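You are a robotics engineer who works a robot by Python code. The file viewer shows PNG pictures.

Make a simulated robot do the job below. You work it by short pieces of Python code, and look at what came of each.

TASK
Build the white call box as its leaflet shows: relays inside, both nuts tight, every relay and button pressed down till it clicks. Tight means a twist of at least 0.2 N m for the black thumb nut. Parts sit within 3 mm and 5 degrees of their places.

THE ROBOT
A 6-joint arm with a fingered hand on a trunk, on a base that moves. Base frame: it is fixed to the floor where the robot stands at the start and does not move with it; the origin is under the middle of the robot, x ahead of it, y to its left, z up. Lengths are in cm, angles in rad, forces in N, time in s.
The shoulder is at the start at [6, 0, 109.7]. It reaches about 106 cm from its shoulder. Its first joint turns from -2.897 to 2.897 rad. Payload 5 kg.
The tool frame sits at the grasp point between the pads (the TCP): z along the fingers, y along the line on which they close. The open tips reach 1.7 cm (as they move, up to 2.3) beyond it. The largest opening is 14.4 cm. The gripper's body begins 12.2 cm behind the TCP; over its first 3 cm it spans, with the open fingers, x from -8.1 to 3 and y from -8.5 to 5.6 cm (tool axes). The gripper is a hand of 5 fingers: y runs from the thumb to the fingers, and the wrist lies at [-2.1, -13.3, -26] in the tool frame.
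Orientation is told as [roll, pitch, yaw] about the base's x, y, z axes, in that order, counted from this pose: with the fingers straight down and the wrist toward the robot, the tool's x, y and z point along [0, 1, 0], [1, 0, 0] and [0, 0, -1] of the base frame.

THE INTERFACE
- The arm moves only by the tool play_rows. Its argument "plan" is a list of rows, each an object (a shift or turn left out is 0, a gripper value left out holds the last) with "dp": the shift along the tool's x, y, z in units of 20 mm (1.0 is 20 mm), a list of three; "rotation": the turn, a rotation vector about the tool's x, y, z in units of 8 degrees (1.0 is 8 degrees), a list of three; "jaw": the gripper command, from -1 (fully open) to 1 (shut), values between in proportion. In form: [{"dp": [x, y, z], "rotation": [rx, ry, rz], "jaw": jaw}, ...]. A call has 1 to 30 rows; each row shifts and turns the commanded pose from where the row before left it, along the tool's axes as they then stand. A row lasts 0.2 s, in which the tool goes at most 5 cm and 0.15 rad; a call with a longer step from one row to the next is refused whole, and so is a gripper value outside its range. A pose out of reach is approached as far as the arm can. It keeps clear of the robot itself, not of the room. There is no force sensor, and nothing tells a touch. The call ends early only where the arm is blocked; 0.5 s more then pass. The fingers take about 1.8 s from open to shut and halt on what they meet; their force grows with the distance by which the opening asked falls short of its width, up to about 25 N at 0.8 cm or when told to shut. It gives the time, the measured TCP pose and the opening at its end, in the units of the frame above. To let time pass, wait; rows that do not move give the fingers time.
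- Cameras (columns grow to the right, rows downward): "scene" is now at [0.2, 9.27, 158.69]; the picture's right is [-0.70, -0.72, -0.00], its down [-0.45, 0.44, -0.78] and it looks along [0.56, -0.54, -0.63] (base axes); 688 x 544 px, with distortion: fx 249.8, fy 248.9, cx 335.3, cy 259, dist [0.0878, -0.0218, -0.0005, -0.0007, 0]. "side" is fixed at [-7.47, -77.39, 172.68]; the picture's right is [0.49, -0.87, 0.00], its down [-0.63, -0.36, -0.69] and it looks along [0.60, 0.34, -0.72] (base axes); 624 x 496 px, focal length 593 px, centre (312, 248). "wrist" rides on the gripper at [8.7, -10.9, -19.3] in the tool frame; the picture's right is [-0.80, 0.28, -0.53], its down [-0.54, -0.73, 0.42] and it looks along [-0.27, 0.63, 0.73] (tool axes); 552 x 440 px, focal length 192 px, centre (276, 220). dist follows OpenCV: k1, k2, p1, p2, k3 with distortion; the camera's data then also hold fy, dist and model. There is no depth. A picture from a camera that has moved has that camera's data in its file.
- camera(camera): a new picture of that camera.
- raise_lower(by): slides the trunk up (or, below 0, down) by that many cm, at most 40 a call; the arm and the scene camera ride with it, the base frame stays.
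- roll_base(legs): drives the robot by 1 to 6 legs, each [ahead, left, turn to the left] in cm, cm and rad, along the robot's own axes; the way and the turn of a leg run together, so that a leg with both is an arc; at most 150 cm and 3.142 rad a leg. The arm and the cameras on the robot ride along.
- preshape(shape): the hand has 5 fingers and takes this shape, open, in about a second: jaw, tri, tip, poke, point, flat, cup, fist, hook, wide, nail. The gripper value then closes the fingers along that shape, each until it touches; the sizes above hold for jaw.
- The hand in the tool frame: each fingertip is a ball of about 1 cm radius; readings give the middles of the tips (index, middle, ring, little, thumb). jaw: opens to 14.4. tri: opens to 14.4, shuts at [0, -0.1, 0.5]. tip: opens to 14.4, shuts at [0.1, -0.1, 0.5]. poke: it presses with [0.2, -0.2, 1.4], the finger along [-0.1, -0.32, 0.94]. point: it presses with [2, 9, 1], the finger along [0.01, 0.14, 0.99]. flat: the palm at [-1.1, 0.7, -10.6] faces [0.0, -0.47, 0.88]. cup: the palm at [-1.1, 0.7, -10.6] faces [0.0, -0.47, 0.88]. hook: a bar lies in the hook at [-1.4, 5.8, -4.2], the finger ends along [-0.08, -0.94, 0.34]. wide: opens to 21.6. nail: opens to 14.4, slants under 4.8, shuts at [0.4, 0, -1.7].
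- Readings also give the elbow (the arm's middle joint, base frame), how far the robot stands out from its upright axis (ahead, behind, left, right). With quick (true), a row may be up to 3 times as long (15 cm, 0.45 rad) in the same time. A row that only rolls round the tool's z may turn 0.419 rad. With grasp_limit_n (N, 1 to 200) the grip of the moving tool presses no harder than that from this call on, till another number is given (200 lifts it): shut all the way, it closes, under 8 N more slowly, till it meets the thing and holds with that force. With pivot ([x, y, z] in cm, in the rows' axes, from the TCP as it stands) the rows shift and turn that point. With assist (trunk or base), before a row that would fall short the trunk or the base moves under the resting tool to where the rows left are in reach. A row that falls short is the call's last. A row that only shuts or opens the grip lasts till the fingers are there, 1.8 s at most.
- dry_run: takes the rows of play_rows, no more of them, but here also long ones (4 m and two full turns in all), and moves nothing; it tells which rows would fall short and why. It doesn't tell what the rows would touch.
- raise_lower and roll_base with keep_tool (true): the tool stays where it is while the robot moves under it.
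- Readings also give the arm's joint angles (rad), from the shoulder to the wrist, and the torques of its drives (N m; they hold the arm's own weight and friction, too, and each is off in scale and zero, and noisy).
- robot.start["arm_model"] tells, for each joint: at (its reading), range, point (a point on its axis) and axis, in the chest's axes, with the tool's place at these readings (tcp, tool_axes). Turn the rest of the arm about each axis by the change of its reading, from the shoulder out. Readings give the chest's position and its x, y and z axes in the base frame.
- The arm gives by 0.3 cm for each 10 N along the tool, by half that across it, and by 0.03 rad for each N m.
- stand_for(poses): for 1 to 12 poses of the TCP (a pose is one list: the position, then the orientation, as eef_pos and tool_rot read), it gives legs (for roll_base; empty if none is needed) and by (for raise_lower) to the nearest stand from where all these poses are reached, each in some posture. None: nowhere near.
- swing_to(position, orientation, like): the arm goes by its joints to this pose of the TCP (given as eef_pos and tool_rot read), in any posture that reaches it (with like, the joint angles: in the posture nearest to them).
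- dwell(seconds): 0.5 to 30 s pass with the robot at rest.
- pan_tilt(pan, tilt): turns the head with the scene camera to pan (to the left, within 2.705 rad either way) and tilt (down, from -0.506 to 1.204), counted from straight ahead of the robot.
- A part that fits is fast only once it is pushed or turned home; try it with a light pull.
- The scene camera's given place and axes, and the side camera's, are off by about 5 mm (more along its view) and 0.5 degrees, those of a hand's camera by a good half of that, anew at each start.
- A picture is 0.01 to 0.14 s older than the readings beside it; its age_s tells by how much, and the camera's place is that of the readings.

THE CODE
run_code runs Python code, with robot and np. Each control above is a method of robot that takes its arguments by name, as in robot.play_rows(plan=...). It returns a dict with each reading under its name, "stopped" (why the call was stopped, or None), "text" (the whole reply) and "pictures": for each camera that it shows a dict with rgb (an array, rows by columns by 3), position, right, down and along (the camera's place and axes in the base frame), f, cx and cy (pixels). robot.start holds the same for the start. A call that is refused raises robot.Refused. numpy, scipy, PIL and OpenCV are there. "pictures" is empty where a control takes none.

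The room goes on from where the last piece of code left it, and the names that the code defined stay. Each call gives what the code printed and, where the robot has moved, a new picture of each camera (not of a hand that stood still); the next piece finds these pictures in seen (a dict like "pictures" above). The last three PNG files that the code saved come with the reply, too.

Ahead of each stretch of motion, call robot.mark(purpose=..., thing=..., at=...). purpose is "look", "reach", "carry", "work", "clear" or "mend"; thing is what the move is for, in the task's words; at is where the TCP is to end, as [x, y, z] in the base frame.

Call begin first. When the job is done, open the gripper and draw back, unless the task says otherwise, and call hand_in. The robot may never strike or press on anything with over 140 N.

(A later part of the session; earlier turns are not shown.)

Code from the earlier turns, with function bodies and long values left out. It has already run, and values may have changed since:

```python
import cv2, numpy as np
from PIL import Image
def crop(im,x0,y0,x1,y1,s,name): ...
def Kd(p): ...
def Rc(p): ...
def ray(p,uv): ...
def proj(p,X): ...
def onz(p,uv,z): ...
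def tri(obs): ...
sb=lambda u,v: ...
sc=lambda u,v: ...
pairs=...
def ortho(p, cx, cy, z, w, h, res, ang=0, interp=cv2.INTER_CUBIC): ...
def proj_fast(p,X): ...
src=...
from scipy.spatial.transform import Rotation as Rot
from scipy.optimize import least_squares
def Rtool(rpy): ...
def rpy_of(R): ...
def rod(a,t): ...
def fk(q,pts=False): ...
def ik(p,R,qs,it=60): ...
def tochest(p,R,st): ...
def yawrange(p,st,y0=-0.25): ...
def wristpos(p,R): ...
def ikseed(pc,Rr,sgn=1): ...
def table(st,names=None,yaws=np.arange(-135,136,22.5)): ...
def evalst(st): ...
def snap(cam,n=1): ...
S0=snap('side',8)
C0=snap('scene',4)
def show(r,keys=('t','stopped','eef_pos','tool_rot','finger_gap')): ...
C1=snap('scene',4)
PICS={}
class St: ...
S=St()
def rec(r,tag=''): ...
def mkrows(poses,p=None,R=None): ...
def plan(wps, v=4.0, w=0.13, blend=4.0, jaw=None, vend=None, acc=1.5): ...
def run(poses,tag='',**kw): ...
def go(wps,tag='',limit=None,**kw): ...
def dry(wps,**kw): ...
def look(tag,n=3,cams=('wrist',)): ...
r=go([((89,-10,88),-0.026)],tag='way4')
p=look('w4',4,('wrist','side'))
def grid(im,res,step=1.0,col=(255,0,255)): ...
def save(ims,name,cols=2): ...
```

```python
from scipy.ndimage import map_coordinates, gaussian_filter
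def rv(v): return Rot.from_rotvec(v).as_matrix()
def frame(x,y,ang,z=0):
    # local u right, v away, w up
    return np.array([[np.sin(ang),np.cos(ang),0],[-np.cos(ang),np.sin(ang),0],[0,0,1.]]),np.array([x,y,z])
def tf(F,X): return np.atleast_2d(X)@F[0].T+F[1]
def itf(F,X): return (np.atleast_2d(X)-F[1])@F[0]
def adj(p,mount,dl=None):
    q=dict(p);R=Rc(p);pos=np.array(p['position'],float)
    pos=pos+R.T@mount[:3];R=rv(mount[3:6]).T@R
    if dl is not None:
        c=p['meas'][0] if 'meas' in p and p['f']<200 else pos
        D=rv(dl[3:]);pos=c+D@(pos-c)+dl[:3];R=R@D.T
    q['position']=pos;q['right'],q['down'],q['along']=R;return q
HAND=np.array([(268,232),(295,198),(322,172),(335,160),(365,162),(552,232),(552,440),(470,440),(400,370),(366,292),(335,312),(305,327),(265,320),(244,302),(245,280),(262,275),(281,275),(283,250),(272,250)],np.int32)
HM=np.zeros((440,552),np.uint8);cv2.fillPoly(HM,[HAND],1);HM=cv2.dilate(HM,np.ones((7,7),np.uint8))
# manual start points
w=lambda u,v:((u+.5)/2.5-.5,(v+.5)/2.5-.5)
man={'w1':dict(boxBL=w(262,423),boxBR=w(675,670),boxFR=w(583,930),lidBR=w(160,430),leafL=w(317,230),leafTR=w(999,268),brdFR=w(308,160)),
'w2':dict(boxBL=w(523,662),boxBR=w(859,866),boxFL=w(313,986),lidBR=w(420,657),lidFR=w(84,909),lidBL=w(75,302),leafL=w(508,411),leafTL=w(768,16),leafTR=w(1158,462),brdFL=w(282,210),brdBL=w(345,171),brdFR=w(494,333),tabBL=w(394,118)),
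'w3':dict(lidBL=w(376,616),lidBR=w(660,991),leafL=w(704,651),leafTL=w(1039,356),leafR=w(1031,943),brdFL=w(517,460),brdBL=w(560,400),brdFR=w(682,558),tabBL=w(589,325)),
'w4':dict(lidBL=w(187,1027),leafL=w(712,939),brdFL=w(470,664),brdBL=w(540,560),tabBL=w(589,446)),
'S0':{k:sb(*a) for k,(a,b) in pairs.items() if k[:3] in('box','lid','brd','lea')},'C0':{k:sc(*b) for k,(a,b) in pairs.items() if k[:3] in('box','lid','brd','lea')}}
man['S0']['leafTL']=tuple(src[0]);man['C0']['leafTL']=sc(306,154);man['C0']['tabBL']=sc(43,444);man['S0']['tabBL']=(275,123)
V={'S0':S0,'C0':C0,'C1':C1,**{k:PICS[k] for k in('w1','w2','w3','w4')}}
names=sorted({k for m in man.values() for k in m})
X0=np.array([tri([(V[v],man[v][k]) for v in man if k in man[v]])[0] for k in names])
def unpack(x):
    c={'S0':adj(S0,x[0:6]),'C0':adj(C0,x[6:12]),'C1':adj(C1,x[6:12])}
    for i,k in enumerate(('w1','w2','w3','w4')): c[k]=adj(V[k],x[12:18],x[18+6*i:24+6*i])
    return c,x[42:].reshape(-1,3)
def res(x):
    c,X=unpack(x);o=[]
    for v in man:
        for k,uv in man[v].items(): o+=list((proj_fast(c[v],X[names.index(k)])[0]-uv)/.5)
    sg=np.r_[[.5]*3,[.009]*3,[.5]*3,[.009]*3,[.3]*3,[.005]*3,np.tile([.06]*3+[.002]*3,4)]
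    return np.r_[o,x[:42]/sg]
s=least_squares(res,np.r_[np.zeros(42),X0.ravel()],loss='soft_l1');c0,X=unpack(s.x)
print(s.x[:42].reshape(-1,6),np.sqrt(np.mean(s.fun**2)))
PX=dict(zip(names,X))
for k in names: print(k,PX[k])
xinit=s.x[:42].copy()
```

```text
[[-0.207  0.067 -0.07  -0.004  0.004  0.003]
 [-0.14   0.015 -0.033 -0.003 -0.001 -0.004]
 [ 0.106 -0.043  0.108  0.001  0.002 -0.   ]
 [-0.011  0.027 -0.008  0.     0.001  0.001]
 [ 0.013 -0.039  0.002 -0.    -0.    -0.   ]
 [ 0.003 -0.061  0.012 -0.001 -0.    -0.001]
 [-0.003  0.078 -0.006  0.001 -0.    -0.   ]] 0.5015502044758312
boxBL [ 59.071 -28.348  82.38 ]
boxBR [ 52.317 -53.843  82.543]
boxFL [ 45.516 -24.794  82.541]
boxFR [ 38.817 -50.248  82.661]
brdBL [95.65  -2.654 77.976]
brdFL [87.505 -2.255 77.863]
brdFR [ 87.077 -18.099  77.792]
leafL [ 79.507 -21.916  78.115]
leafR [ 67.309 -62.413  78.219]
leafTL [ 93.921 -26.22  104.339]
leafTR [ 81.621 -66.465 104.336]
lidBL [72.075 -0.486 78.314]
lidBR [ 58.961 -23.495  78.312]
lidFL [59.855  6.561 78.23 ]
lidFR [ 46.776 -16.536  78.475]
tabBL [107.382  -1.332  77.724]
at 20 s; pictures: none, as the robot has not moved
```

```python
M=dict(zt=77.9,tx=PX['tabBL'][0],ty=PX['tabBL'][1],ta=-0.255,tL=103.,tW=60.,
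 lx=59.42,ly=-8.49,la=np.radians(-29.6),lL=26.5,lW=14.1,lt=0.35,c1=3.15,c2=7.4,rr=4.25,sx=11.1,sy=3.1,hr=0.97,hs=0.95,hh=0.97,
 bx=48.93,by=-39.31,ba=np.radians(-14.8),bL=26.4,bW=14.0,bh=4.6,bw=0.5,
 gx=91.36,gy=-10.37,ga=np.radians(-2),gL=15.8,gW=8.2,gt=0.16,
 fx=PX['leafL'][0],fy=PX['leafL'][1],fz=78.1,fa=np.radians(-16.8),fl=0.52,fr=0.,fw=42.3,fh=30.2)
def rect(a,b): return np.array([[-a,-b],[a,-b],[a,b],[-a,b]],float)
def ngon(n,rin,ph=0): 
    t=ph+np.arange(n)*2*np.pi/n+np.pi/n;return np.c_[np.cos(t),np.sin(t)]*rin/np.cos(np.pi/n)
def seg(a,b,n,m=0.12):
    t=np.linspace(m,1-m,n)[:,None];a=np.array(a,float);b=np.array(b,float)
    return a+t*(b-a),np.tile((b-a)/np.linalg.norm(b-a),(n,1))
def prism_sil(F,poly,z0,z1,cam,n,m=.08,hole=False,toponly=False):
    c=itf(F,cam)[0];Ps=[];Ts=[]
    for i in range(len(poly)):
        a,b=poly[i],poly[(i+1)%len(poly)];nr=np.array([b[1]-a[1],a[0]-b[0]])*(-1 if hole else 1)
        front=nr@(c[:2]-(a+b)/2)>0
        z=z0 if (front and not toponly) else z1
        P,T_=seg(np.r_[a,z],np.r_[b,z],n if np.isscalar(n) else n[i],m)
        if hole: T_=-T_
        Ps.append(P);Ts.append(T_)
    return tf(F,np.vstack(Ps)),np.vstack(Ts)@F[0].T
def lidcurves(M,F,cam,holes=True):
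    out=[prism_sil(F,rect(M['lL']/2,M['lW']/2),0,M['lt'],cam,[30,16,30,16],.04)]
    if holes:
      for u in (-M['c2'],-M['c1'],M['c1'],M['c2']):
        out.append(prism_sil(F,ngon(12,M['hr'])+[u,M['rr']],0,M['lt'],cam,1,.5,True))
        out.append(prism_sil(F,ngon(4,M['hs'])+[u,0],0,M['lt'],cam,2,.35,True))
        out.append(prism_sil(F,ngon(6,M['hh'],np.pi/6)+[u,-M['rr']],0,M['lt'],cam,1,.5,True))
    return np.vstack([o[0] for o in out]),np.vstack([o[1] for o in out])
def curves(M,cam,which):
    o=[]
    if 't' in which:
        F=frame(M['tx'],M['ty'],M['ta'],M['zt'])
        for a,b,n in (((0,0,0),(0,-M['tW'],0),25),((M['tL'],0,0),(0,0,0),40),((M['tL'],-M['tW'],0),(M['tL'],0,0),25)):
            c=itf(F,cam)[0]
            if a[0]==b[0] and not(0<c[0]<M['tL']) and abs(c[0]-a[0])<50: o.append((np.full((n,3),1e4),np.tile([1.,0,0],(n,1))));continue
            P,T_=seg(a,b,n,.03);o.append((tf(F,P),T_@F[0].T))
    if 'l' in which: o.append(lidcurves(M,frame(M['lx'],M['ly'],M['la'],M['zt']),cam))
    if 'b' in which:
        F=frame(M['bx'],M['by'],M['ba'],M['zt'])
        o.append(prism_sil(F,rect(M['bL']/2,M['bW']/2),0,M['bh'],cam,[30,16,30,16],.04))
        o.append(prism_sil(F,rect(M['bL']/2-M['bw'],M['bW']/2-M['bw']),0,M['bh'],cam,[15,8,15,8],.06,True,True))
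    if 'g' in which: o.append(prism_sil(frame(M['gx'],M['gy'],M['ga'],M['zt']),rect(M['gL']/2,M['gW']/2),0,M['gt'],cam,[16,8,16,8],.08))
    if 'f' in which:
        F=frame(M['fx'],M['fy'],M['fa'],M['fz']);F=(F[0]@rv([np.pi/2-M['fl'],0,0])@rv([0,0,M['fr']]),F[1])
        o.append(prism_sil(F,rect(M['fw']/2,M['fh']/2)+[M['fw']/2,M['fh']/2],-M.get('ft',0.2),0,cam,[30,20,30,20],.04))
    return np.vstack([a for a,b in o]),np.vstack([b for a,b in o])
def findedges(p,X,Tn,rad=3,thr=8,mask=None):
    uv=proj_fast(p,X);t=proj_fast(p,X+Tn*.05)-uv;t/=np.linalg.norm(t,axis=1)[:,None]+1e-12;n=np.c_[-t[:,1],t[:,0]]
    H,W=p['rgb'].shape[:2];ok=(uv[:,0]>4)&(uv[:,0]<W-5)&(uv[:,1]>4)&(uv[:,1]<H-5)&((X-p['position'])@Rc(p)[2]>3)
    ui=np.clip(uv.round().astype(int),0,[W-1,H-1])
    if p['f']<200: ok&=(HM if mask is None else mask)[ui[:,1],ui[:,0]]==0
    elif mask is not None: ok&=mask[ui[:,1],ui[:,0]]==0
    s=np.arange(-rad-2,rad+2.01,.25);im=p['rgb'].astype(float);prof=0
    for dt in(-1,0,1):
        Q=np.clip(uv[:,None]+s[None,:,None]*n[:,None]+dt*t[:,None],-5,2000)
        prof=prof+np.stack([map_coordinates(im[...,c],[Q[...,1],Q[...,0]],order=1,mode='nearest') for c in range(3)],-1)/3
    g3=gaussian_filter(prof,(0,2.5,0),order=(0,1,0))*4;g=np.linalg.norm(g3,axis=-1)
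    gg=g*(np.abs(s)<=rad)*np.exp(-s**2/(2*(rad*1.0)**2));i=np.clip(gg.argmax(1),1,len(s)-2);k=np.arange(len(X))
    for _ in range(4): i=np.clip(i+(g[k,i+1]>g[k,i]).astype(int)-(g[k,i-1]>g[k,i]).astype(int),1,len(s)-2)
    a,b,c=g[k,i-1],g[k,i],g[k,i+1];d=s[i]+.25*.5*(a-c)/np.minimum(a-2*b+c,-1e-6)
    ok&=(b>thr)&(np.abs(d)<rad)
    return dict(ok=ok,e=uv+d[:,None]*n,n=n,sg=np.sign(g3[k,i].sum(-1)),g=b)
VW={'S0':'tlbgf','C0':'tlbgf','C1':'tlbgf','w1':'tlbgf','w2':'tlbgf','w3':'tlgf','w4':'tlgf'}
def BA(M,xc,V,VW,free,rads=(4,2,1.5)):
    wn=[k for k in VW if V[k]['f']<200]
    def un(x):
        m=dict(M);m.update(zip(free,x[:len(free)]));y=x[len(free):]
        c={'S0':adj(S0,y[0:6]),'C0':adj(C0,y[6:12]),'C1':adj(C1,y[6:12],y[18:24])}
        for i,k in enumerate(wn): c[k]=adj(V[k],y[12:18],y[27+6*i:33+6*i])
        return m,c,y
    x=np.r_[[M[k] for k in free],xc,np.zeros(27+6*len(wn)-len(xc))];xm=x[:len(free)].copy()
    sg=np.r_[[.5]*3,[.009]*3,[.5]*3,[.009]*3,[.3]*3,[.005]*3,[.3]*3,[.004]*3,[.5]*3,np.tile([.06]*3+[.002]*3,len(wn))]
    for rad in rads:
        m,c,y=un(x);cp={k:c[k]['position'].copy() for k in VW}
        E={k:findedges(c[k],*curves(m,cp[k],VW[k]),rad=rad) for k in VW}
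        def f(x,det=False):
            m,c,y=un(x);o={}
            for k in VW:
                e=E[k];X=curves(m,cp[k],VW[k])[0][e['ok']];bi=y[24+{'S':0,'C':1}.get(k[0],2)]
                o[k]=(((proj_fast(c[k],X)-e['e'][e['ok']])*e['n'][e['ok']]).sum(1)-bi*e['sg'][e['ok']])
            if det: return o
            z=np.concatenate(list(o.values()))/.25
            z=np.sign(z)*np.sqrt(np.log1p(z*z))*.6
            return np.r_[z,y/sg,(x[:len(free)]-xm)/2]
        s=least_squares(f,x,max_nfev=12,x_scale='jac');x=s.x
    m,c,y=un(x);o=f(x,True)
    print({k:(len(v),round(float(np.median(np.abs(v))),2)) for k,v in o.items()})
    cov=np.sqrt(np.diag(np.linalg.inv(s.jac.T@s.jac)))
    print({k:(round(float(m[k]),4),round(float(cov[i]),3)) for i,k in enumerate(free)})
    print(y[:24].reshape(-1,6),y[24:27],'\n',y[27:].reshape(-1,6),'\nmount sd',cov[len(free)+12:len(free)+18])
    return m,y,c,E
import time;t0=time.time()
free=[k for k in M if k not in('sx','sy','gt')]
M,xc,CAM,E=BA(M,np.r_[xinit[:18],np.zeros(9),xinit[18:]],V,VW,free);print(time.time()-t0)
```

```text
{'S0': (535, 0.09), 'C0': (563, 0.11), 'C1': (555, 0.11), 'w1': (249, 0.08), 'w2': (340, 0.11), 'w3': (250, 0.13), 'w4': (65, 0.1)}
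{'zt': (78.2253, 0.245), 'tx': (107.5896, 0.279), 'ty': (-1.2091, 0.258), 'ta': (-0.2576, 0.002), 'tL': (103.2382, 0.179), 'tW': (59.9996, 2.0), 'lx': (59.485, 0.222), 'ly': (-8.3387, 0.217), 'la': (-0.5182, 0.002), 'lL': (26.4037, 0.052), 'lW': (14.0087, 0.028), 'lt': (0.2304, 0.035), 'c1': (3.2166, 0.011), 'c2': (7.5201, 0.016), 'rr': (4.3159, 0.01), 'hr': (1.03, 0.009), 'hs': (1.044, 0.009), 'hh': (1.0536, 0.009), 'bx': (48.978, 0.229), 'by': (-39.2026, 0.227), 'ba': (-0.2576, 0.002), 'bL': (26.3922, 0.052), 'bW': (13.9983, 0.031), 'bh': (4.4491, 0.036), 'bw': (0.4252, 0.013), 'gx': (91.0421, 0.257), 'gy': (-10.2845, 0.244), 'ga': (-0.0346, 0.003), 'gL': (16.0911, 0.046), 'gW': (8.8518, 0.045), 'fx': (79.4196, 0.245), 'fy': (-21.8008, 0.239), 'fz': (78.5782, 0.245), 'fa': (-0.2945, 0.002), 'fl': (0.5182, 0.002), 'fr': (0.0007, 0.001), 'fw': (41.8926, 0.075), 'fh': (29.9562, 0.056)}
[[-0.037  0.206  0.232 -0.002  0.002 -0.   ]
 [ 0.526  0.112  0.116 -0.003 -0.007 -0.   ]
 [ 0.116 -0.127 -0.061  0.004  0.004  0.   ]
 [ 0.036 -0.119  0.048 -0.001 -0.001  0.002]] [0.227 0.201 0.611] 
 [[-0.03   0.044  0.03   0.002 -0.001  0.003]
 [ 0.016 -0.032  0.033 -0.001 -0.001  0.   ]
 [-0.017 -0.054 -0.011 -0.001 -0.    -0.002]
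 [ 0.034  0.047 -0.045 -0.     0.    -0.001]] 
mount sd [0.216 0.219 0.235 0.002 0.001 0.002]
239.41107368469238
at 20 s; pictures: none, as the robot has not moved
```

```python
import os; print(os.cpu_count())
MOUNT=xc[12:18].copy();SM=xc[0:6].copy();ZT=M['zt']
FB=frame(M['bx'],M['by'],M['ba'],ZT);BA_=M['ba']
def brighten(im,g=0.6): return (255*(im/255.)**g).astype(np.uint8)
save([grid(brighten(ortho(CAM[k],M['gx'],M['gy'],ZT+.16,20,13,38,M['ga'])),38) for k in ('w3','w4','S0','w2')],'a.png')
save([grid(ortho(CAM[k],M['bx'],M['by'],ZT+.9,20,12,38,M['ba']),38) for k in ('w1','w2','S0','C1')],'b.png')
PARTS={k:tri([(CAM['S0'],sb(*a)),(CAM['C0'],sc(*b))])[0] for k,(a,b) in pairs.items() if k[:3] not in('box','lid','brd','lea')}
PARTS['bluH']=PARTS.pop('blueHex?');PARTS['redS']=onz(CAM['S0'],sb(1122,441),PARTS['yelS'][2])
ims=[]
for k,X in PARTS.items():
    print(k,X)
    u,v=proj_fast(CAM['S0'],X)[0];u=int(u);v=int(v)
    im=cv2.resize(brighten(S0['rgb'][v-12:v+16,u-14:u+14],.7),None,fx=9,fy=9,interpolation=cv2.INTER_CUBIC);cv2.putText(im,k,(5,20),0,.7,(255,255,255),2);ims.append(im)
save(ims,'c.png',6)
```

```text
2
redR [79.161  1.667 79.867]
rel1 [77.362 -5.689 79.963]
rel2 [ 80.069 -11.716  80.006]
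yelR [ 71.262 -25.485  80.028]
grnR [ 67.093 -32.797  79.88 ]
rel3 [ 68.637 -39.314  80.09 ]
bluR [ 64.164 -44.568  79.78 ]
grnS [ 65.057 -53.306  80.127]
redH [ 62.255 -62.575  79.964]
nut1 [ 57.101 -58.983  79.419]
rel4 [ 57.349 -66.505  79.914]
yelH [ 63.928 -71.022  79.911]
yelS [ 74.422 -70.691  80.07 ]
grnH [ 48.919 -60.328  79.745]
nut2 [ 41.553 -57.061  79.335]
bluS [ 37.054 -62.042  79.822]
bluH [ 78.744 -16.545  79.949]
redS [ 80.447 -70.797  80.07 ]
at 20 s; pictures: a.png, b.png, c.png
```

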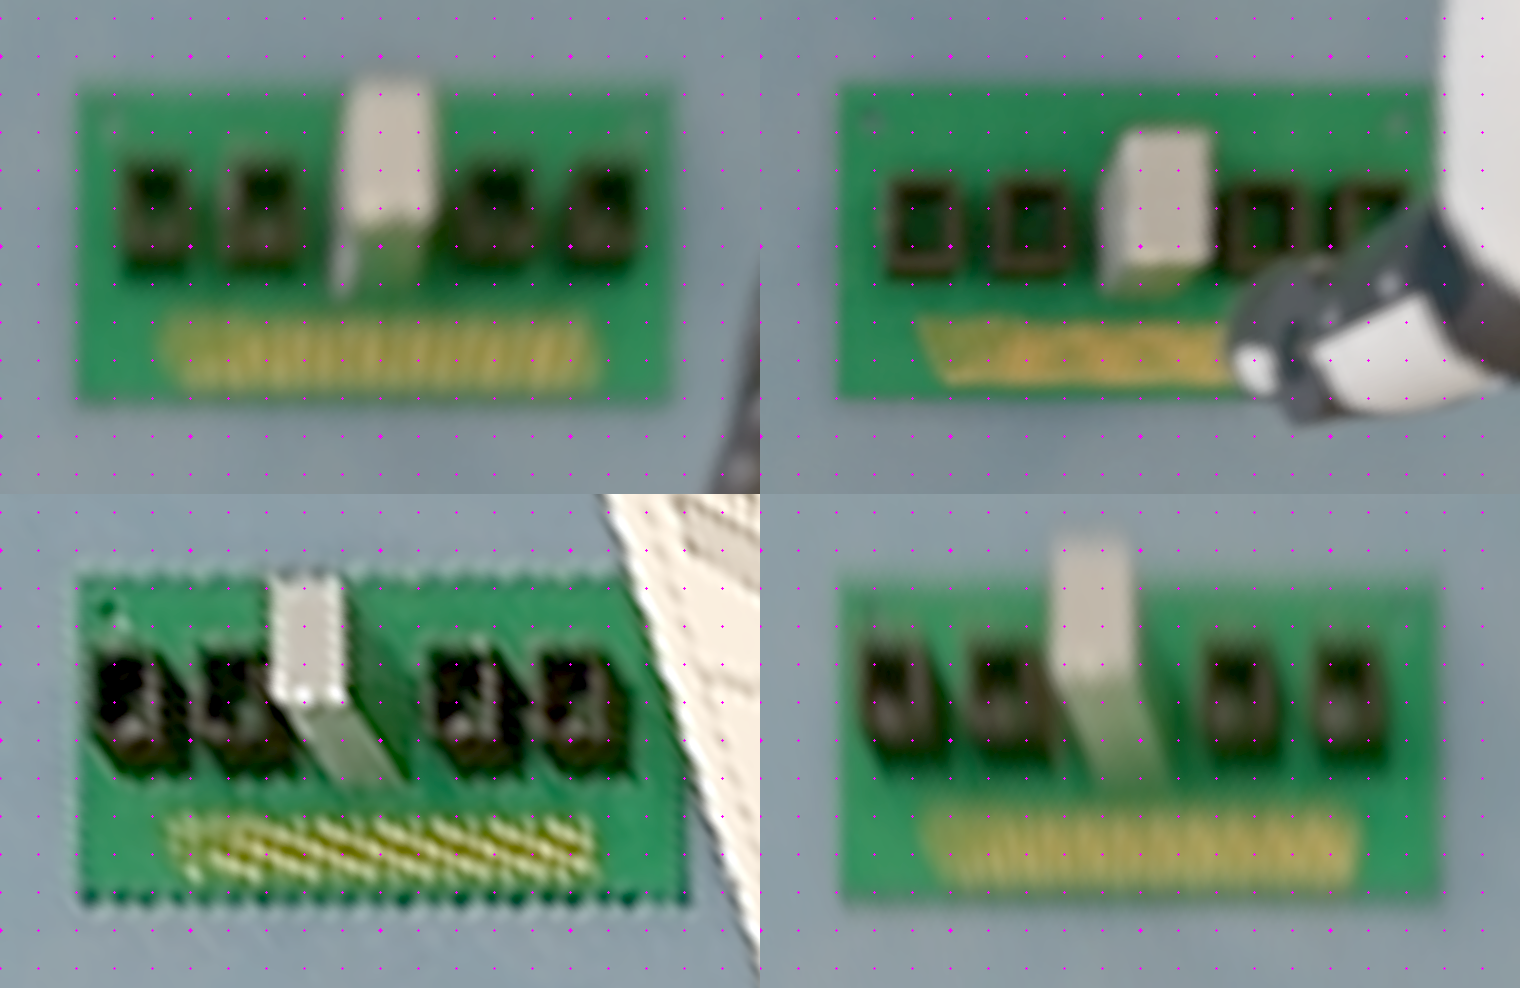

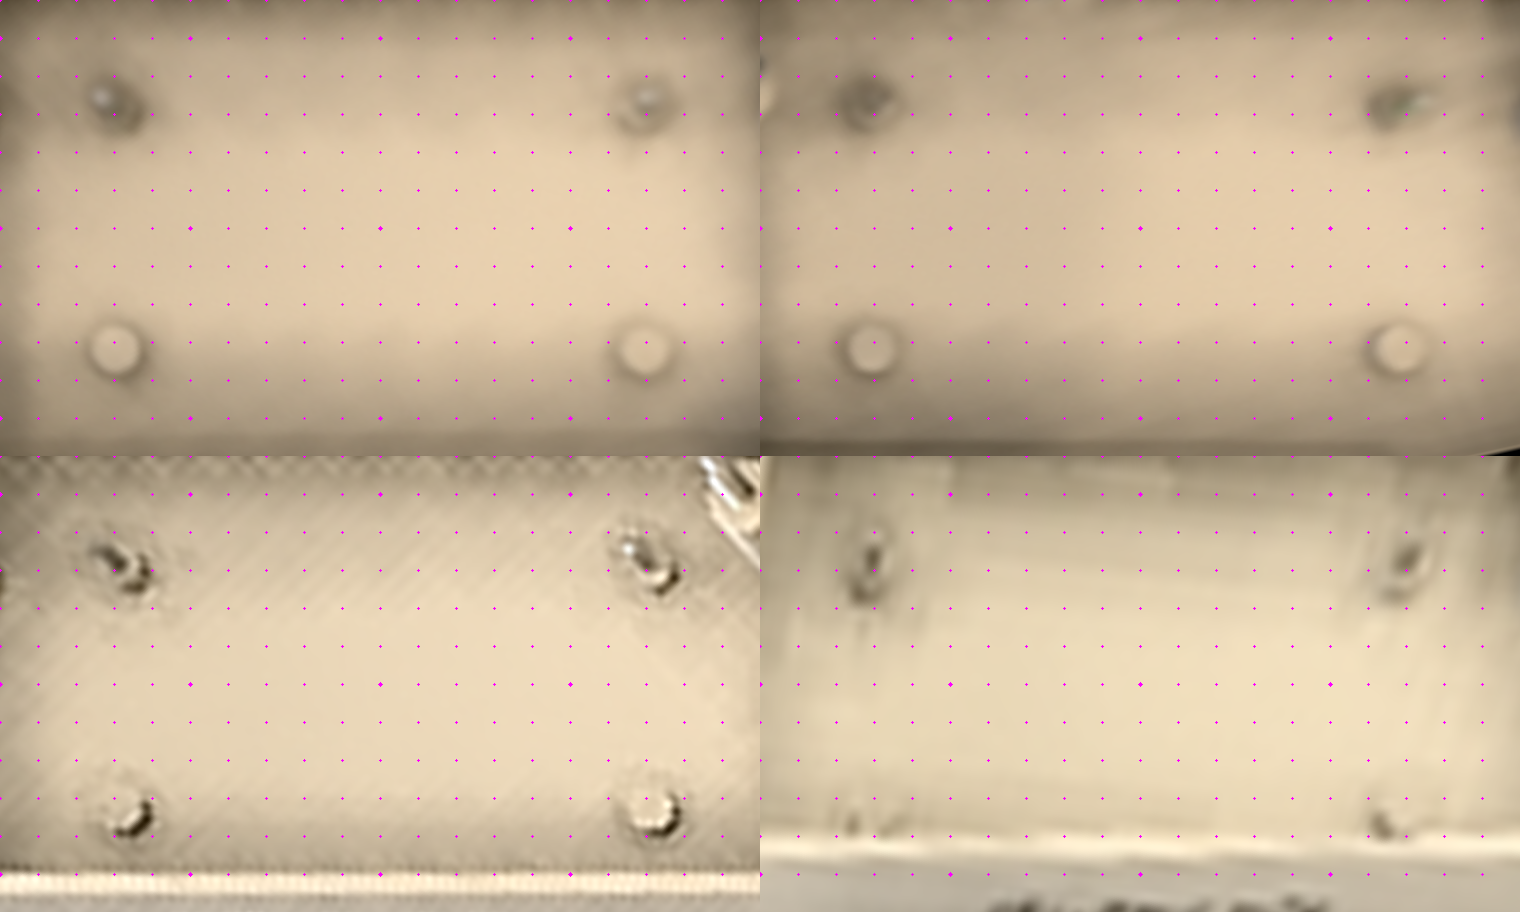

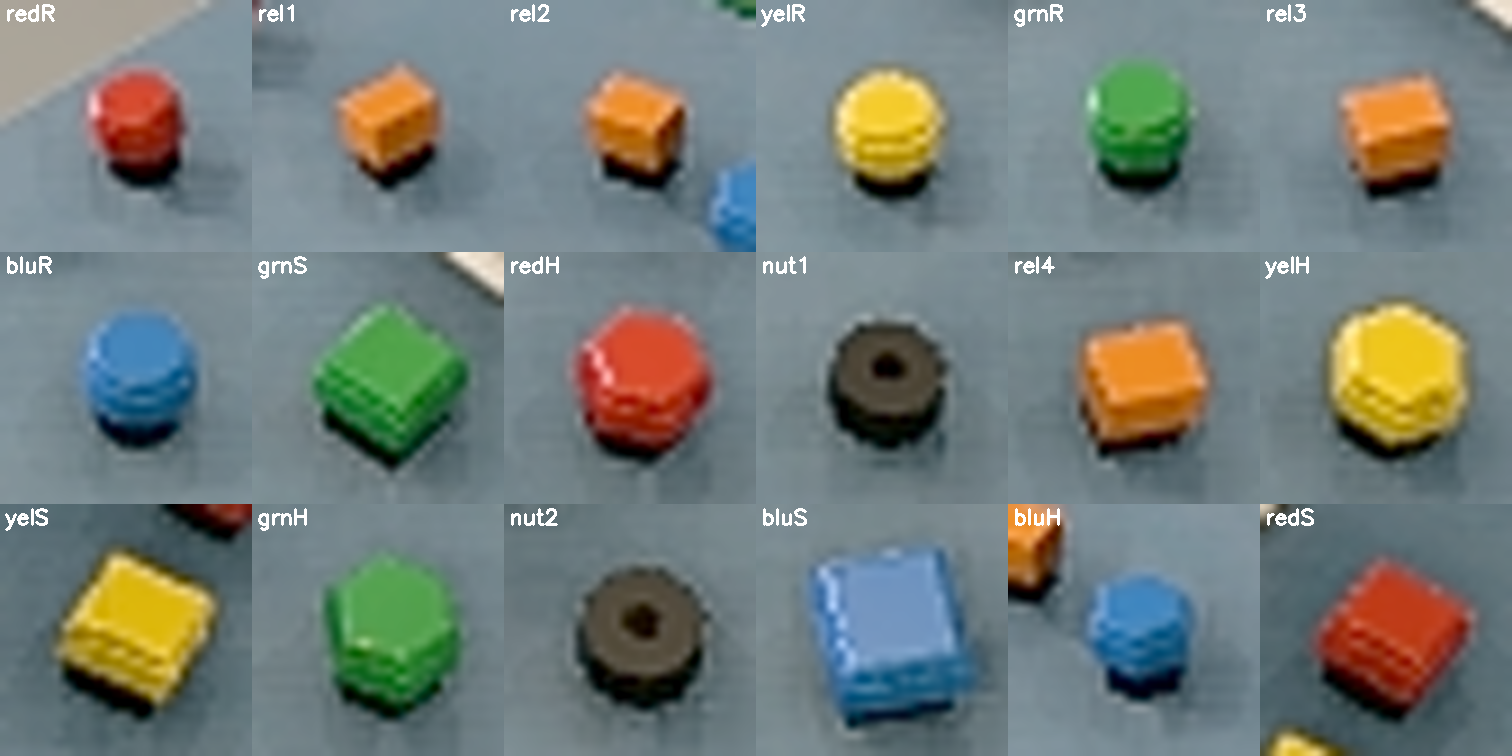

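```python
def isw(p): return 'f' in p and p['f']<200
def prep(p):
    if 'lin' not in p:
        im=p['rgb'].astype(np.float32)/255
        if not isw(p): im=cv2.GaussianBlur(im,(0,0),0.7)
        p['lin']=im**2.2
    return p['lin']
def P_(poly,z0,z1,g,poly1=None,lay=0): return dict(p0=np.array(poly,float),p1=np.array(poly if poly1 is None else poly1,float),z0=z0,z1=z1,g=g,lay=lay)
def faces(prs,F,cam):
    c=itf(F,cam)[0];out=[]
    order=sorted(range(len(prs)),key=lambda i:(prs[i]['lay'],-np.linalg.norm(prs[i]['p0'].mean(0)-c[:2])))
    for i in order:
        q=prs[i];n=len(q['p0']);A=np.c_[q['p0'],np.full(n,q['z0'])];B=np.c_[q['p1'],np.full(n,q['z1'])]
        if q['z1']>q['z0']:
            A2=np.roll(A,-1,0);B2=np.roll(B,-1,0);N=np.cross(A2-A,B-A);vis=((c-A)*N).sum(1)>0
            for k in np.nonzero(vis)[0]: out.append(((q['g'],'s',q.get('id',0),int(k) if n<=8 else int(k*8//n)),np.array([A[k],A2[k],B2[k],B[k]])))
        out.append(((q['g'],'t',q.get('id',0),0),B))
    return out
class RV:
    def __init__(s,p,prs,F,marg=5,mask=None,ss=6,sig=None,wt=1):
        s.p=p;s.ss=ss;s.wt=wt;lin=prep(p);H,W=lin.shape[:2]
        uv=proj_fast(p,tf(F,np.vstack([f[1] for f in faces(prs,F,p['position'])])))
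        s.x0,s.y0=np.maximum(np.floor(uv.min(0)).astype(int)-marg-3,0);s.x1,s.y1=np.minimum(np.ceil(uv.max(0)).astype(int)+marg+4,[W,H])
        s.ok=s.x1-s.x0>8 and s.y1-s.y0>8
        if not s.ok: return
        s.h,s.w=s.y1-s.y0,s.x1-s.x0;s.I=lin[s.y0:s.y1,s.x0:s.x1].reshape(-1,3).astype(float)
        m=np.zeros((s.h,s.w),np.uint8);cv2.fillConvexPoly(m,cv2.convexHull((uv-[s.x0,s.y0]).round().astype(np.int32)),1)
        m=cv2.dilate(m,cv2.getStructuringElement(cv2.MORPH_ELLIPSE,(2*marg+1,2*marg+1)))
        if mask is None: mask=p.get('mask',HM if isw(p) else None)
        if mask is not None: m[mask[s.y0:s.y1,s.x0:s.x1]>0]=0
        s.m=m.ravel()>0;s.ok=s.m.sum()>30;s.sig=sig or (SIGW if isw(p) else 0.55)
        yy,xx=np.mgrid[0:s.h*ss,0:s.w*ss];s.idx=((yy//ss)*s.w+xx//ss).ravel()
        yy,xx=np.mgrid[0:s.h,0:s.w];s.gx=((xx-s.w/2)/s.w).ravel();s.gy=((yy-s.h/2)/s.h).ravel()
        s.W=1/(2.2*np.maximum(s.I.mean(1),.03)**(1.2/2.2));s.rw=np.ones(len(s.I))
    def res(s,prs,F,det=False,sig=None,p=None):
        p=p or s.p;fs=faces(prs,F,p['position']);lab=np.zeros((s.h*s.ss,s.w*s.ss),np.uint8);keys={}
        uv=proj_fast(p,tf(F,np.vstack([f[1] for f in fs])));uv=np.round(((uv-[s.x0,s.y0]+.5)*s.ss-.5)*16).astype(np.int32);i=0
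        for k,X in fs:
            cv2.fillPoly(lab,[uv[i:i+len(X)]],keys.setdefault(k,len(keys)+1),8,4);i+=len(X)
        L=len(keys)+1;C=(np.bincount(s.idx*L+lab.ravel(),minlength=s.h*s.w*L).reshape(s.h,s.w,L)/s.ss**2).astype(np.float32)
        C=cv2.GaussianBlur(C,(0,0),sig or s.sig);bg=C[...,0];ao=cv2.GaussianBlur(1-bg,(0,0),4).ravel();bg=bg.ravel();C=C.reshape(-1,L)
        gs=sorted({k[0] for k in keys});G=np.stack([C[:,[v for k,v in keys.items() if k[0]==g]].sum(1) for g in gs],1)
        A=np.c_[bg,bg*s.gx,bg*s.gy,bg*ao,G,C[:,1:]];w=(s.W*s.rw)[s.m,None];Aw=A[s.m]*w
        lam=np.r_[1e-3,1,1,1,np.full(len(gs),1e-2),np.full(L-1,.5)]
        co=np.linalg.solve(Aw.T@Aw+np.diag(lam),Aw.T@(s.I[s.m]*w));mod=A@co
        r=(mod-s.I)*s.W[:,None]
        if det: return r,mod
        return (r*s.rw[:,None])[s.m].ravel()*s.wt
    def rew(s,prs,F,c=.06):
        r,_=s.res(prs,F,True);s.rw=1/np.sqrt(1+(r**2).sum(1)/c**2)
    def pic(s,prs,F,size=250):
        r,mod=s.res(prs,F,True);o=[]
        for a in (s.I,mod):
            im=(np.clip(a,0,1)**(1/2.2*.8)*255).reshape(s.h,s.w,3);im=im*np.where(s.m.reshape(s.h,s.w,1),1,.7);f=size/max(s.h,s.w)
            im=cv2.resize(im.astype(np.uint8),None,fx=f,fy=f,interpolation=cv2.INTER_CUBIC);c=np.zeros((size+1,size+1,3),np.uint8);c[:im.shape[0],:im.shape[1]]=im;o.append(c)
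        return np.hstack(o)
SIGW=1.1
def gn(fun,x,st,it=8,prior=None,rew=None,verbose=False):
    x=np.array(x,float);st=np.array(st,float);x0=x.copy()
    def F_(x): 
        r=fun(x)/.05
        return r if prior is None else np.r_[r,(x-x0)/prior]
    for i in range(it):
        if rew and i in(2,4,6): rew(x)
        r=F_(x);Jm=np.stack([(F_(x+np.eye(len(x))[k]*st[k])-F_(x-np.eye(len(x))[k]*st[k]))/2 for k in range(len(x))],1)
        Hs=Jm.T@Jm+1e-3*np.eye(len(x));d=-np.linalg.solve(Hs,Jm.T@r);d*=min(1,6/np.abs(d).max())
        cs=[((F_(x+a*d*st)**2).sum(),a) for a in(.4,1,1.8)];c,a=min(cs)
        if c<(r**2).sum(): x=x+a*d*st
        if i>4 and np.abs(d).max()<.08: break
    return x,np.sqrt(np.diag(np.linalg.inv(Hs)))*st,np.sqrt(np.mean(r**2))*.05
def socket(u,v,d,z0,i):
    a,b,t,h=d['so_a'],d['so_b'],d['so_t'],d['so_h'];o=[]
    for (cx,cy,ha,hb) in((0,b-t/2,a,t/2),(0,-b+t/2,a,t/2),(a-t/2,0,t/2,b-t),(-a+t/2,0,t/2,b-t)): o.append(P_(rect(ha,hb)+[u+cx,v+cy],z0,z0+h,'sock',lay=3))
    o.append(P_(rect(a-t,b-t)+[u,v],z0,z0,'pit',lay=2));return o
def boardmodel(d):
    t=d['t'];o=[P_(rect(d['L']/2,d['W']/2),0,t,'pcb')]
    o.append(P_(rect(6.6,1.9)+[0,d['sv']],t,t,'shade',lay=1))
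    o.append(P_([[-5.1,-3.65],[5.6,-3.65],[5.6,-1.95],[-5.75,-1.95]],t,t,'gold',lay=1))
    for i,u in enumerate((-d['s2'],-d['s1'],d['s1'],d['s2'])): o+=socket(u,d['sv'],d,t,i)
    o.append(P_(rect(d['ka'],d['kb'])+[0,d['kv']],t,t+d['kh'],'blk',lay=3))
    return o
DB=dict(t=.16,L=16.,W=8.8,s1=2.95,s2=5.8,sv=.3,so_a=1.,so_b=1.3,so_t=.25,so_h=.8,ka=1.,kb=1.6,kv=.3,kh=2.4)
def fitmodel(model,d,free,pose,views,z=None,it=8,masks=None,fitpose=True,marg=4,ss=6):
    z=ZT if z is None else z
    def un(x):
        e=dict(d);e.update(zip(free,x[3:]));return model(e),frame(x[0],x[1],x[2],z+e.get('dz',0))
    x=np.r_[pose,[d[k] for k in free]];rs=[RV(p,*un(x),marg=marg,ss=ss,mask=None if masks is None else masks[i]) for i,p in enumerate(views)];rs=[r for r in rs if r.ok]
    x,sd,rms=gn(lambda x:np.concatenate([r.res(*un(x)) for r in rs]),x,np.r_[.04,.04,.02 if model is not boardmodel else .006,[.04]*len(free)],it,prior=np.r_[1,1,.5,[.3]*len(free)],rew=lambda x:[r.rew(*un(x)) for r in rs])
    e=dict(d);e.update(zip(free,x[3:]));return x[:3],e,sd,rms,[r.pic(*un(x),size=380 if model is boardmodel else 180) for r in rs]
t0=time.time()
mS=np.zeros((496,624),np.uint8);cv2.fillPoly(mS,[np.int32([(331,80),(284,210),(430,320),(510,175)])],1)
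fr=[k for k in DB if k!='t']
pose,DB,sd,rms,ims=fitmodel(boardmodel,DB,fr,[M['gx'],M['gy'],M['ga']],[CAM[k] for k in('w2','w3','w4','S0')],masks=[None,None,None,mS],ss=4)
print(pose,{k:round(float(v),3) for k,v in DB.items()},sd,rms,time.time()-t0);save(ims,'a.png');BRD=pose
```

```text
[ 91.013 -10.242  -0.038] {'t': 0.16, 'L': 15.939, 'W': 8.582, 's1': 2.918, 's2': 5.803, 'sv': 0.291, 'so_a': 1.046, 'so_b': 1.135, 'so_t': 0.099, 'so_h': 1.036, 'ka': 0.86, 'kb': 1.512, 'kv': 0.2, 'kh': 2.286} [0.004 0.003 0.001 0.009 0.009 0.013 0.009 0.009 0.009 0.011 0.022 0.015 0.005 0.007 0.01  0.009] 0.015429466628064199 11.017868041992188
at 20 s; pictures: a.png
```

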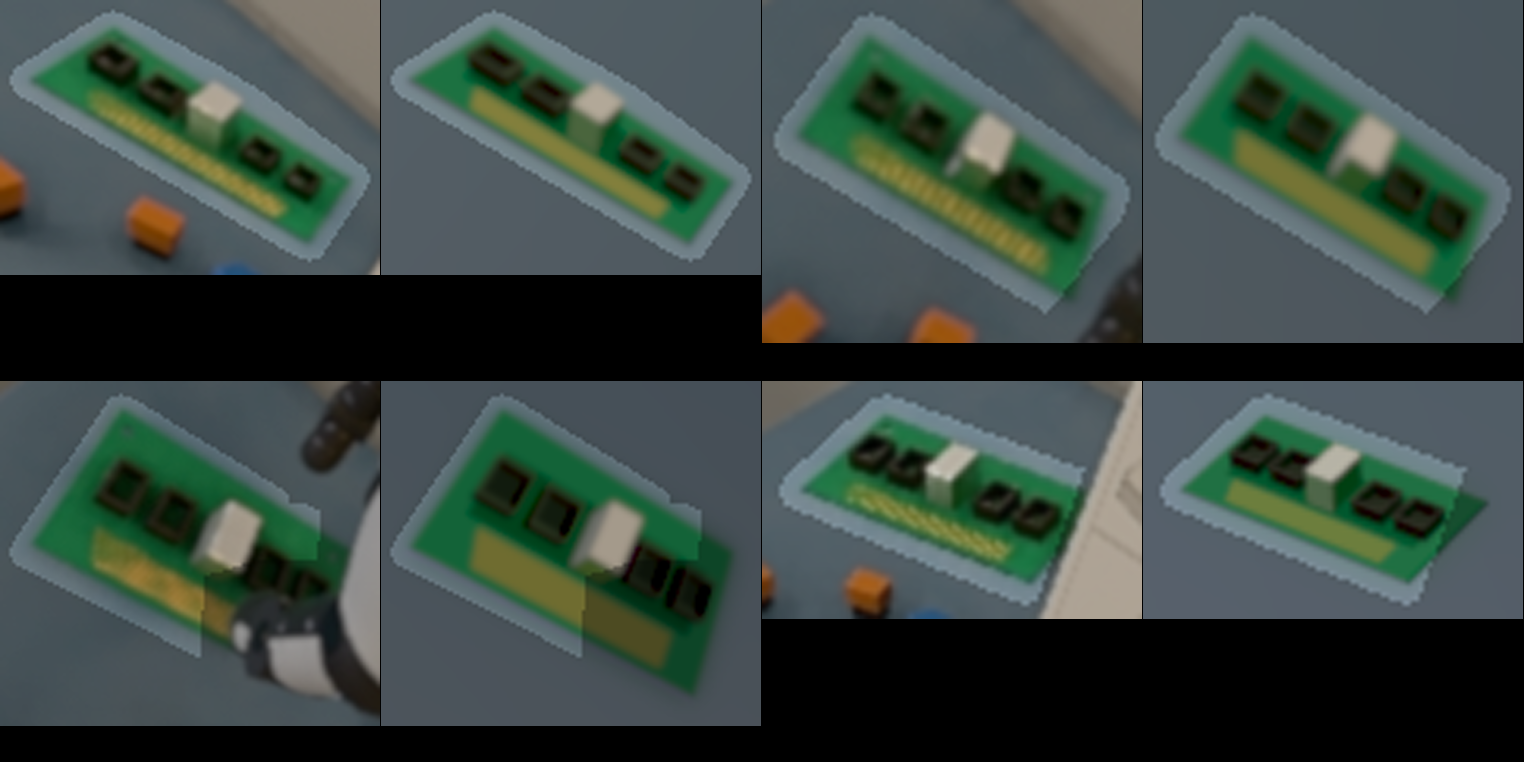

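```python
def shp(k,r): return ngon(24,r) if k=='R' else ngon(4,r) if k=='S' else ngon(6,r,np.pi/6)
def btnmodel(k):
    def f(d):
        o=[P_(shp(k,d['rs']),0,d['hs'],'stem'),P_(shp(k,d['rc']),d['hs'],d['h1'],'cap',lay=1),P_(shp(k,d['r2']),d['h1'],d['h2'],'cap',lay=2)]
        o[2]['id']=1;return o
    return f
def relmodel(d): return [P_(rect(d['fa'],d['fb']),0,d['fh'],'stem'),P_(rect(d['a'],d['b']),d['fh'],d['h'],'cap',lay=1)]
def nutmodel(d): return [P_(ngon(24,d['r']),0,d['h'],'nut'),P_(ngon(12,d['ri']),d['h'],d['h'],'hole',lay=1)]
DBT=dict(rs=.95,hs=.8,rc=1.2,h1=1.5,r2=1.1,h2=2.0);DR=dict(fa=.65,fb=.9,fh=.7,a=.85,b=1.1,h=2.1);DN=dict(r=1.2,h=1.2,ri=.3)
def modelof(k): return (relmodel,DR) if k[:3]=='rel' else (nutmodel,DN) if k[:3]=='nut' else (btnmodel(k[-1]),DBT)
def goodviews(X,cams,minpx=3.5):
    o=[]
    for p in cams:
        uv=proj_fast(p,X)[0];H,W=p['rgb'].shape[:2];dep=(X-p['position'])@Rc(p)[2]
        if dep>0 and 10<uv[0]<W-10 and 10<uv[1]<H-10 and p['f']/dep>minpx and not(isw(p) and p.get('mask',HM)[int(uv[1]),int(uv[0])]): o.append(p)
    return o
def scanang(k,xy,views,z=None):
    mo,d=modelof(k);z=ZT if z is None else z
    if k[-1]=='R' or k[:3]=='nut': return 0.
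    per={'S':np.pi/2,'H':np.pi/3}.get(k[-1],np.pi);pr=mo(d);rs=[RV(p,pr,frame(*xy,0,z),marg=4) for p in views]
    angs=np.arange(-per/2,per/2,np.radians(7.5));return angs[np.argmin([sum((r.res(pr,frame(*xy,a,z))**2).sum() for r in rs if r.ok) for a in angs])]
POSE={};ims=[];t0=time.time()
for k in ['rel1','rel2','rel3','redR','yelR','grnR','bluH','grnH','grnS','bluS','nut2']:
    vs=goodviews(PARTS[k],[CAM[c] for c in('S0','w1','w2','w3','w4')]);mo,d=modelof(k)
    a=scanang(k,PARTS[k][:2],vs)
    pose,e,sd,rms,im=fitmodel(mo,d,list(d),[*PARTS[k][:2],a],vs);POSE[k]=pose
    print(k,len(vs),pose,{a:round(float(v),2) for a,v in e.items()},round(rms,4));ims+=(im+[np.zeros_like(im[0])]*4)[:4]
save(ims[:24],'a.png',4);save(ims[24:],'b.png',4);print(time.time()-t0)
```

```text
rel1 4 [77.35  -5.703 -0.338] {'fa': 0.93, 'fb': 0.77, 'fh': 0.95, 'a': 0.8, 'b': 1.03, 'h': 2.22} 0.0157
rel2 5 [ 80.077 -11.741  -1.55 ] {'fa': 0.73, 'fb': 0.9, 'fh': 0.99, 'a': 0.77, 'b': 1.02, 'h': 2.25} 0.0138
rel3 3 [ 68.647 -39.338  -0.769] {'fa': 0.81, 'fb': 0.87, 'fh': 0.99, 'a': 0.77, 'b': 1.07, 'h': 2.2} 0.015
redR 4 [79.258  1.741 -0.036] {'rs': 1.27, 'hs': 1.08, 'rc': 1.2, 'h1': 1.69, 'r2': 1.09, 'h2': 2.26} 0.0168
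yelR 3 [ 71.364 -25.444  -0.012] {'rs': 1.21, 'hs': 1.02, 'rc': 1.22, 'h1': 1.52, 'r2': 1.12, 'h2': 2.2} 0.0176
grnR 4 [ 67.116 -32.795   0.064] {'rs': 1.24, 'hs': 0.94, 'rc': 1.18, 'h1': 1.81, 'r2': 1.03, 'h2': 2.26} 0.0135
bluH 5 [ 78.699 -16.597  -0.098] {'rs': 1.13, 'hs': 1.07, 'rc': 1.19, 'h1': 1.68, 'r2': 1.04, 'h2': 2.34} 0.0157
grnH 2 [ 48.803 -60.414   0.107] {'rs': 1.14, 'hs': 1.03, 'rc': 1.27, 'h1': 1.5, 'r2': 1.04, 'h2': 2.25} 0.0124
grnS 3 [ 65.114 -53.317  -0.211] {'rs': 1.09, 'hs': 1.07, 'rc': 1.25, 'h1': 1.57, 'r2': 1.09, 'h2': 2.29} 0.0138
bluS 2 [ 36.944 -62.085   0.69 ] {'rs': 1.09, 'hs': 1.08, 'rc': 1.23, 'h1': 1.78, 'r2': 1.04, 'h2': 2.29} 0.0154
nut2 3 [ 41.39  -57.251   0.098] {'r': 1.46, 'h': 0.97, 'ri': 0.73} 0.0182
15.154619216918945
at 20 s; pictures: a.png, b.png
```

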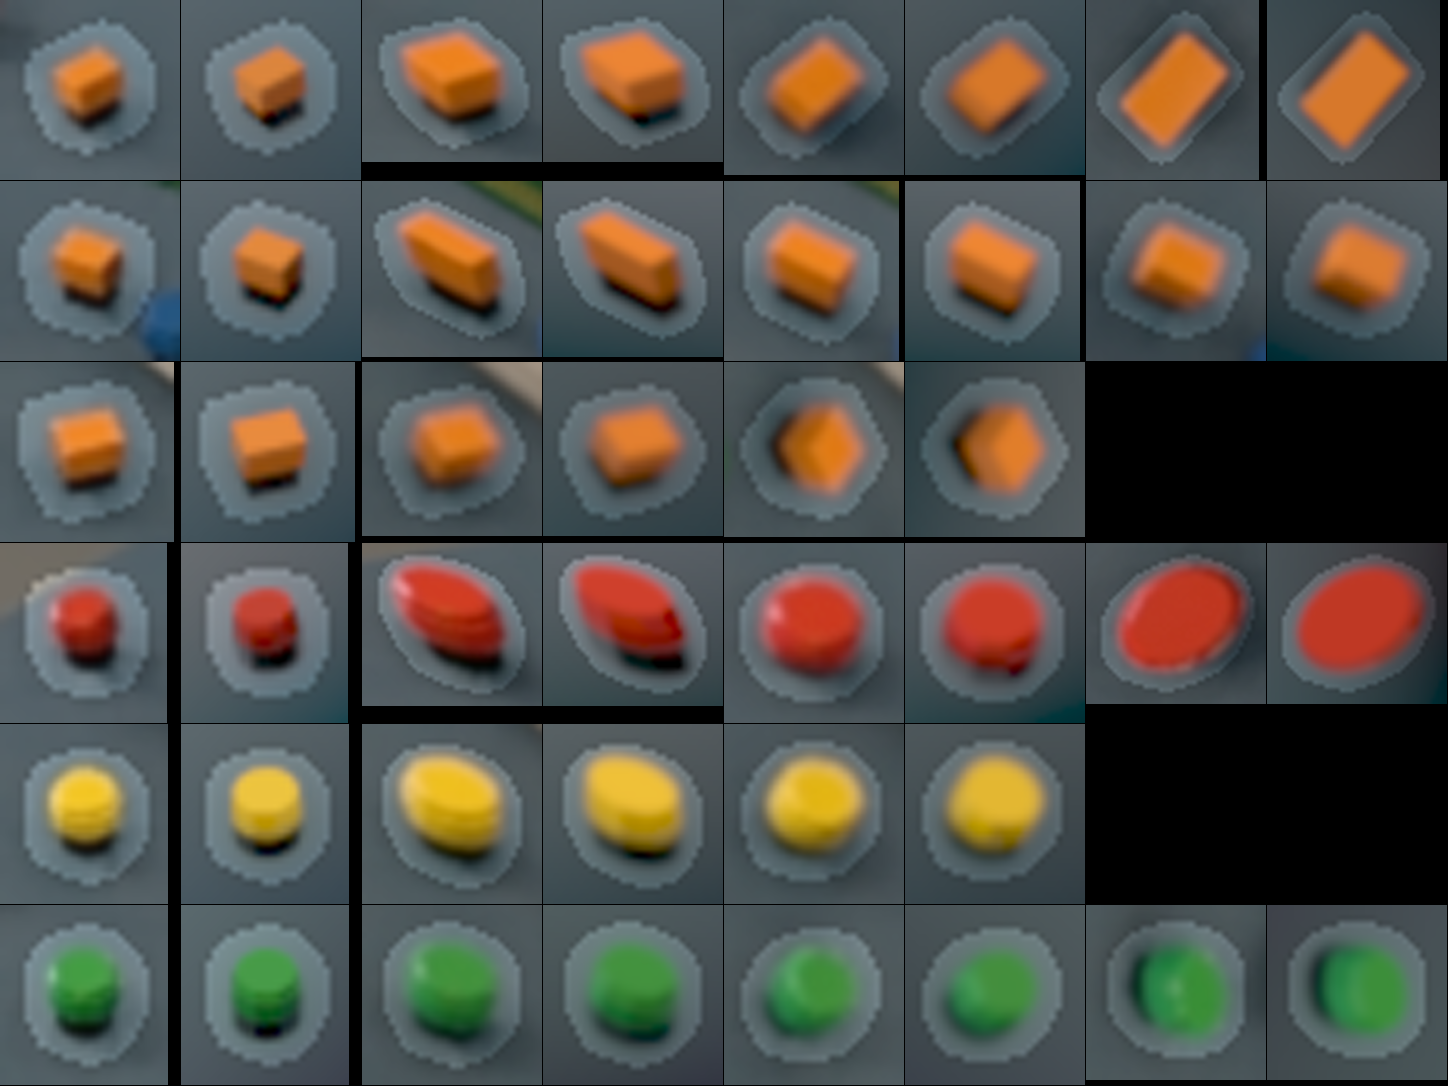

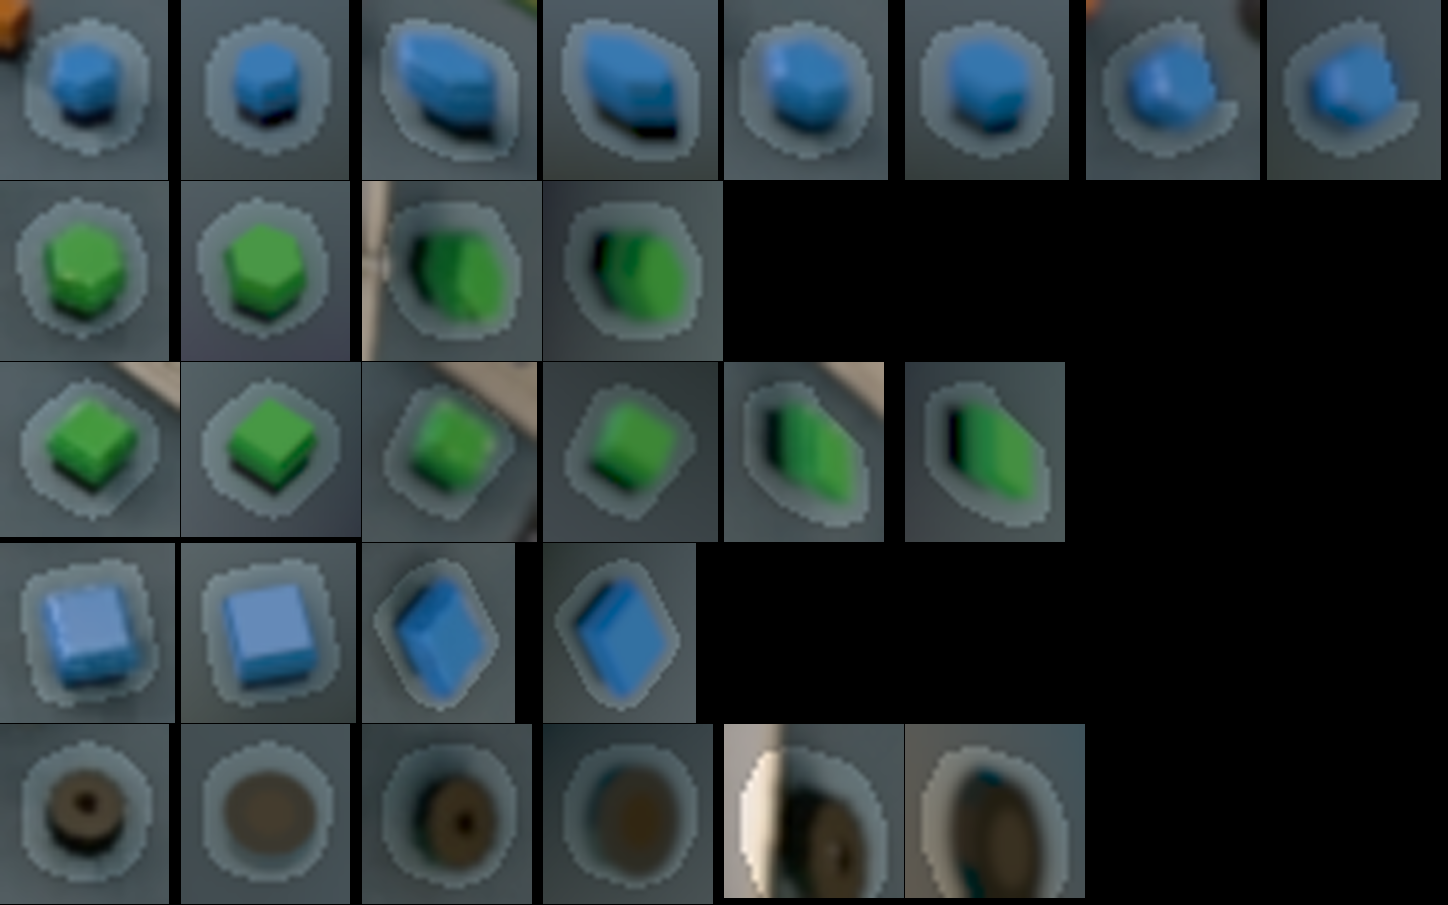

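```python
DBT=dict(rs=1.0,hs=1.0,rc=1.21,h1=1.68,r2=1.07,h2=2.27);DR=dict(fa=.65,fb=.88,fh=.97,a=.78,b=1.04,h=2.22);DN=dict(r=1.15,h=1.3,ri=.3)
def jw(g): return 1-g/7.2
def off(): return np.array(S.r['eef_pos'])-S.p
def grip(j,limit=None,tag='grip',n=1):
    return run([(S.p,S.R,j)]+[(S.p,S.R,None)]*(n-1),tag,**({} if limit is None else {'grasp_limit_n':limit}))
def wcam(tag,n=3,cams=('wrist','side')):
    look(tag,n,cams);p=adj(PICS[tag],MOUNT);CAM[tag]=p
    if 'side' in cams: CAM[tag+'_s']=adj(PICS[tag+'_side'],SM)
    return p
def zoom(p,X,half=30,s=8,g=.8):
    u,v=np.round(proj_fast(p,X)[0]).astype(int);im=np.pad(p['rgb'],((half,half),(half,half),(0,0)))
    return cv2.resize(brighten(im[v:v+2*half,u:u+2*half],g),None,fx=s,fy=s,interpolation=cv2.INTER_CUBIC)
g=tf(frame(*BRD,ZT),[0,.2,0])[0];g[2]=80.5;print(g)
robot.mark(purpose='reach',thing='green board',at=list(map(float,g)))
o=off()
r=go([(g-o+[0,0,3.5],BRD[2]+.003),(g-o,BRD[2]+.003)],v=2,jaw=jw(5),tag='down',blend=1.5);print(r['fingertips'])
p=wcam('b0');save([zoom(p,g,60,6),zoom(CAM['b0_s'],g,40,9)],'a.png')
```

```text
[ 91.213 -10.249  80.5  ]
down t 21.4 stop None pos [91.14, -10.12, 80.64] rot [-0.002, 0.0, -0.031] gap 5.14 | meas-cmd [ 0.03 -0.05  0.2 ] [-0.002  0.     0.004]
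[[0.05, 3.51, 0.54], [-1.27, -0.5, -6.67], [-3.45, -0.99, -7.85], [-5.16, -1.07, -8.78], [-0.02, -3.63, 0.5]]
at 21 s; pictures: scene, wrist, side, a.png
```

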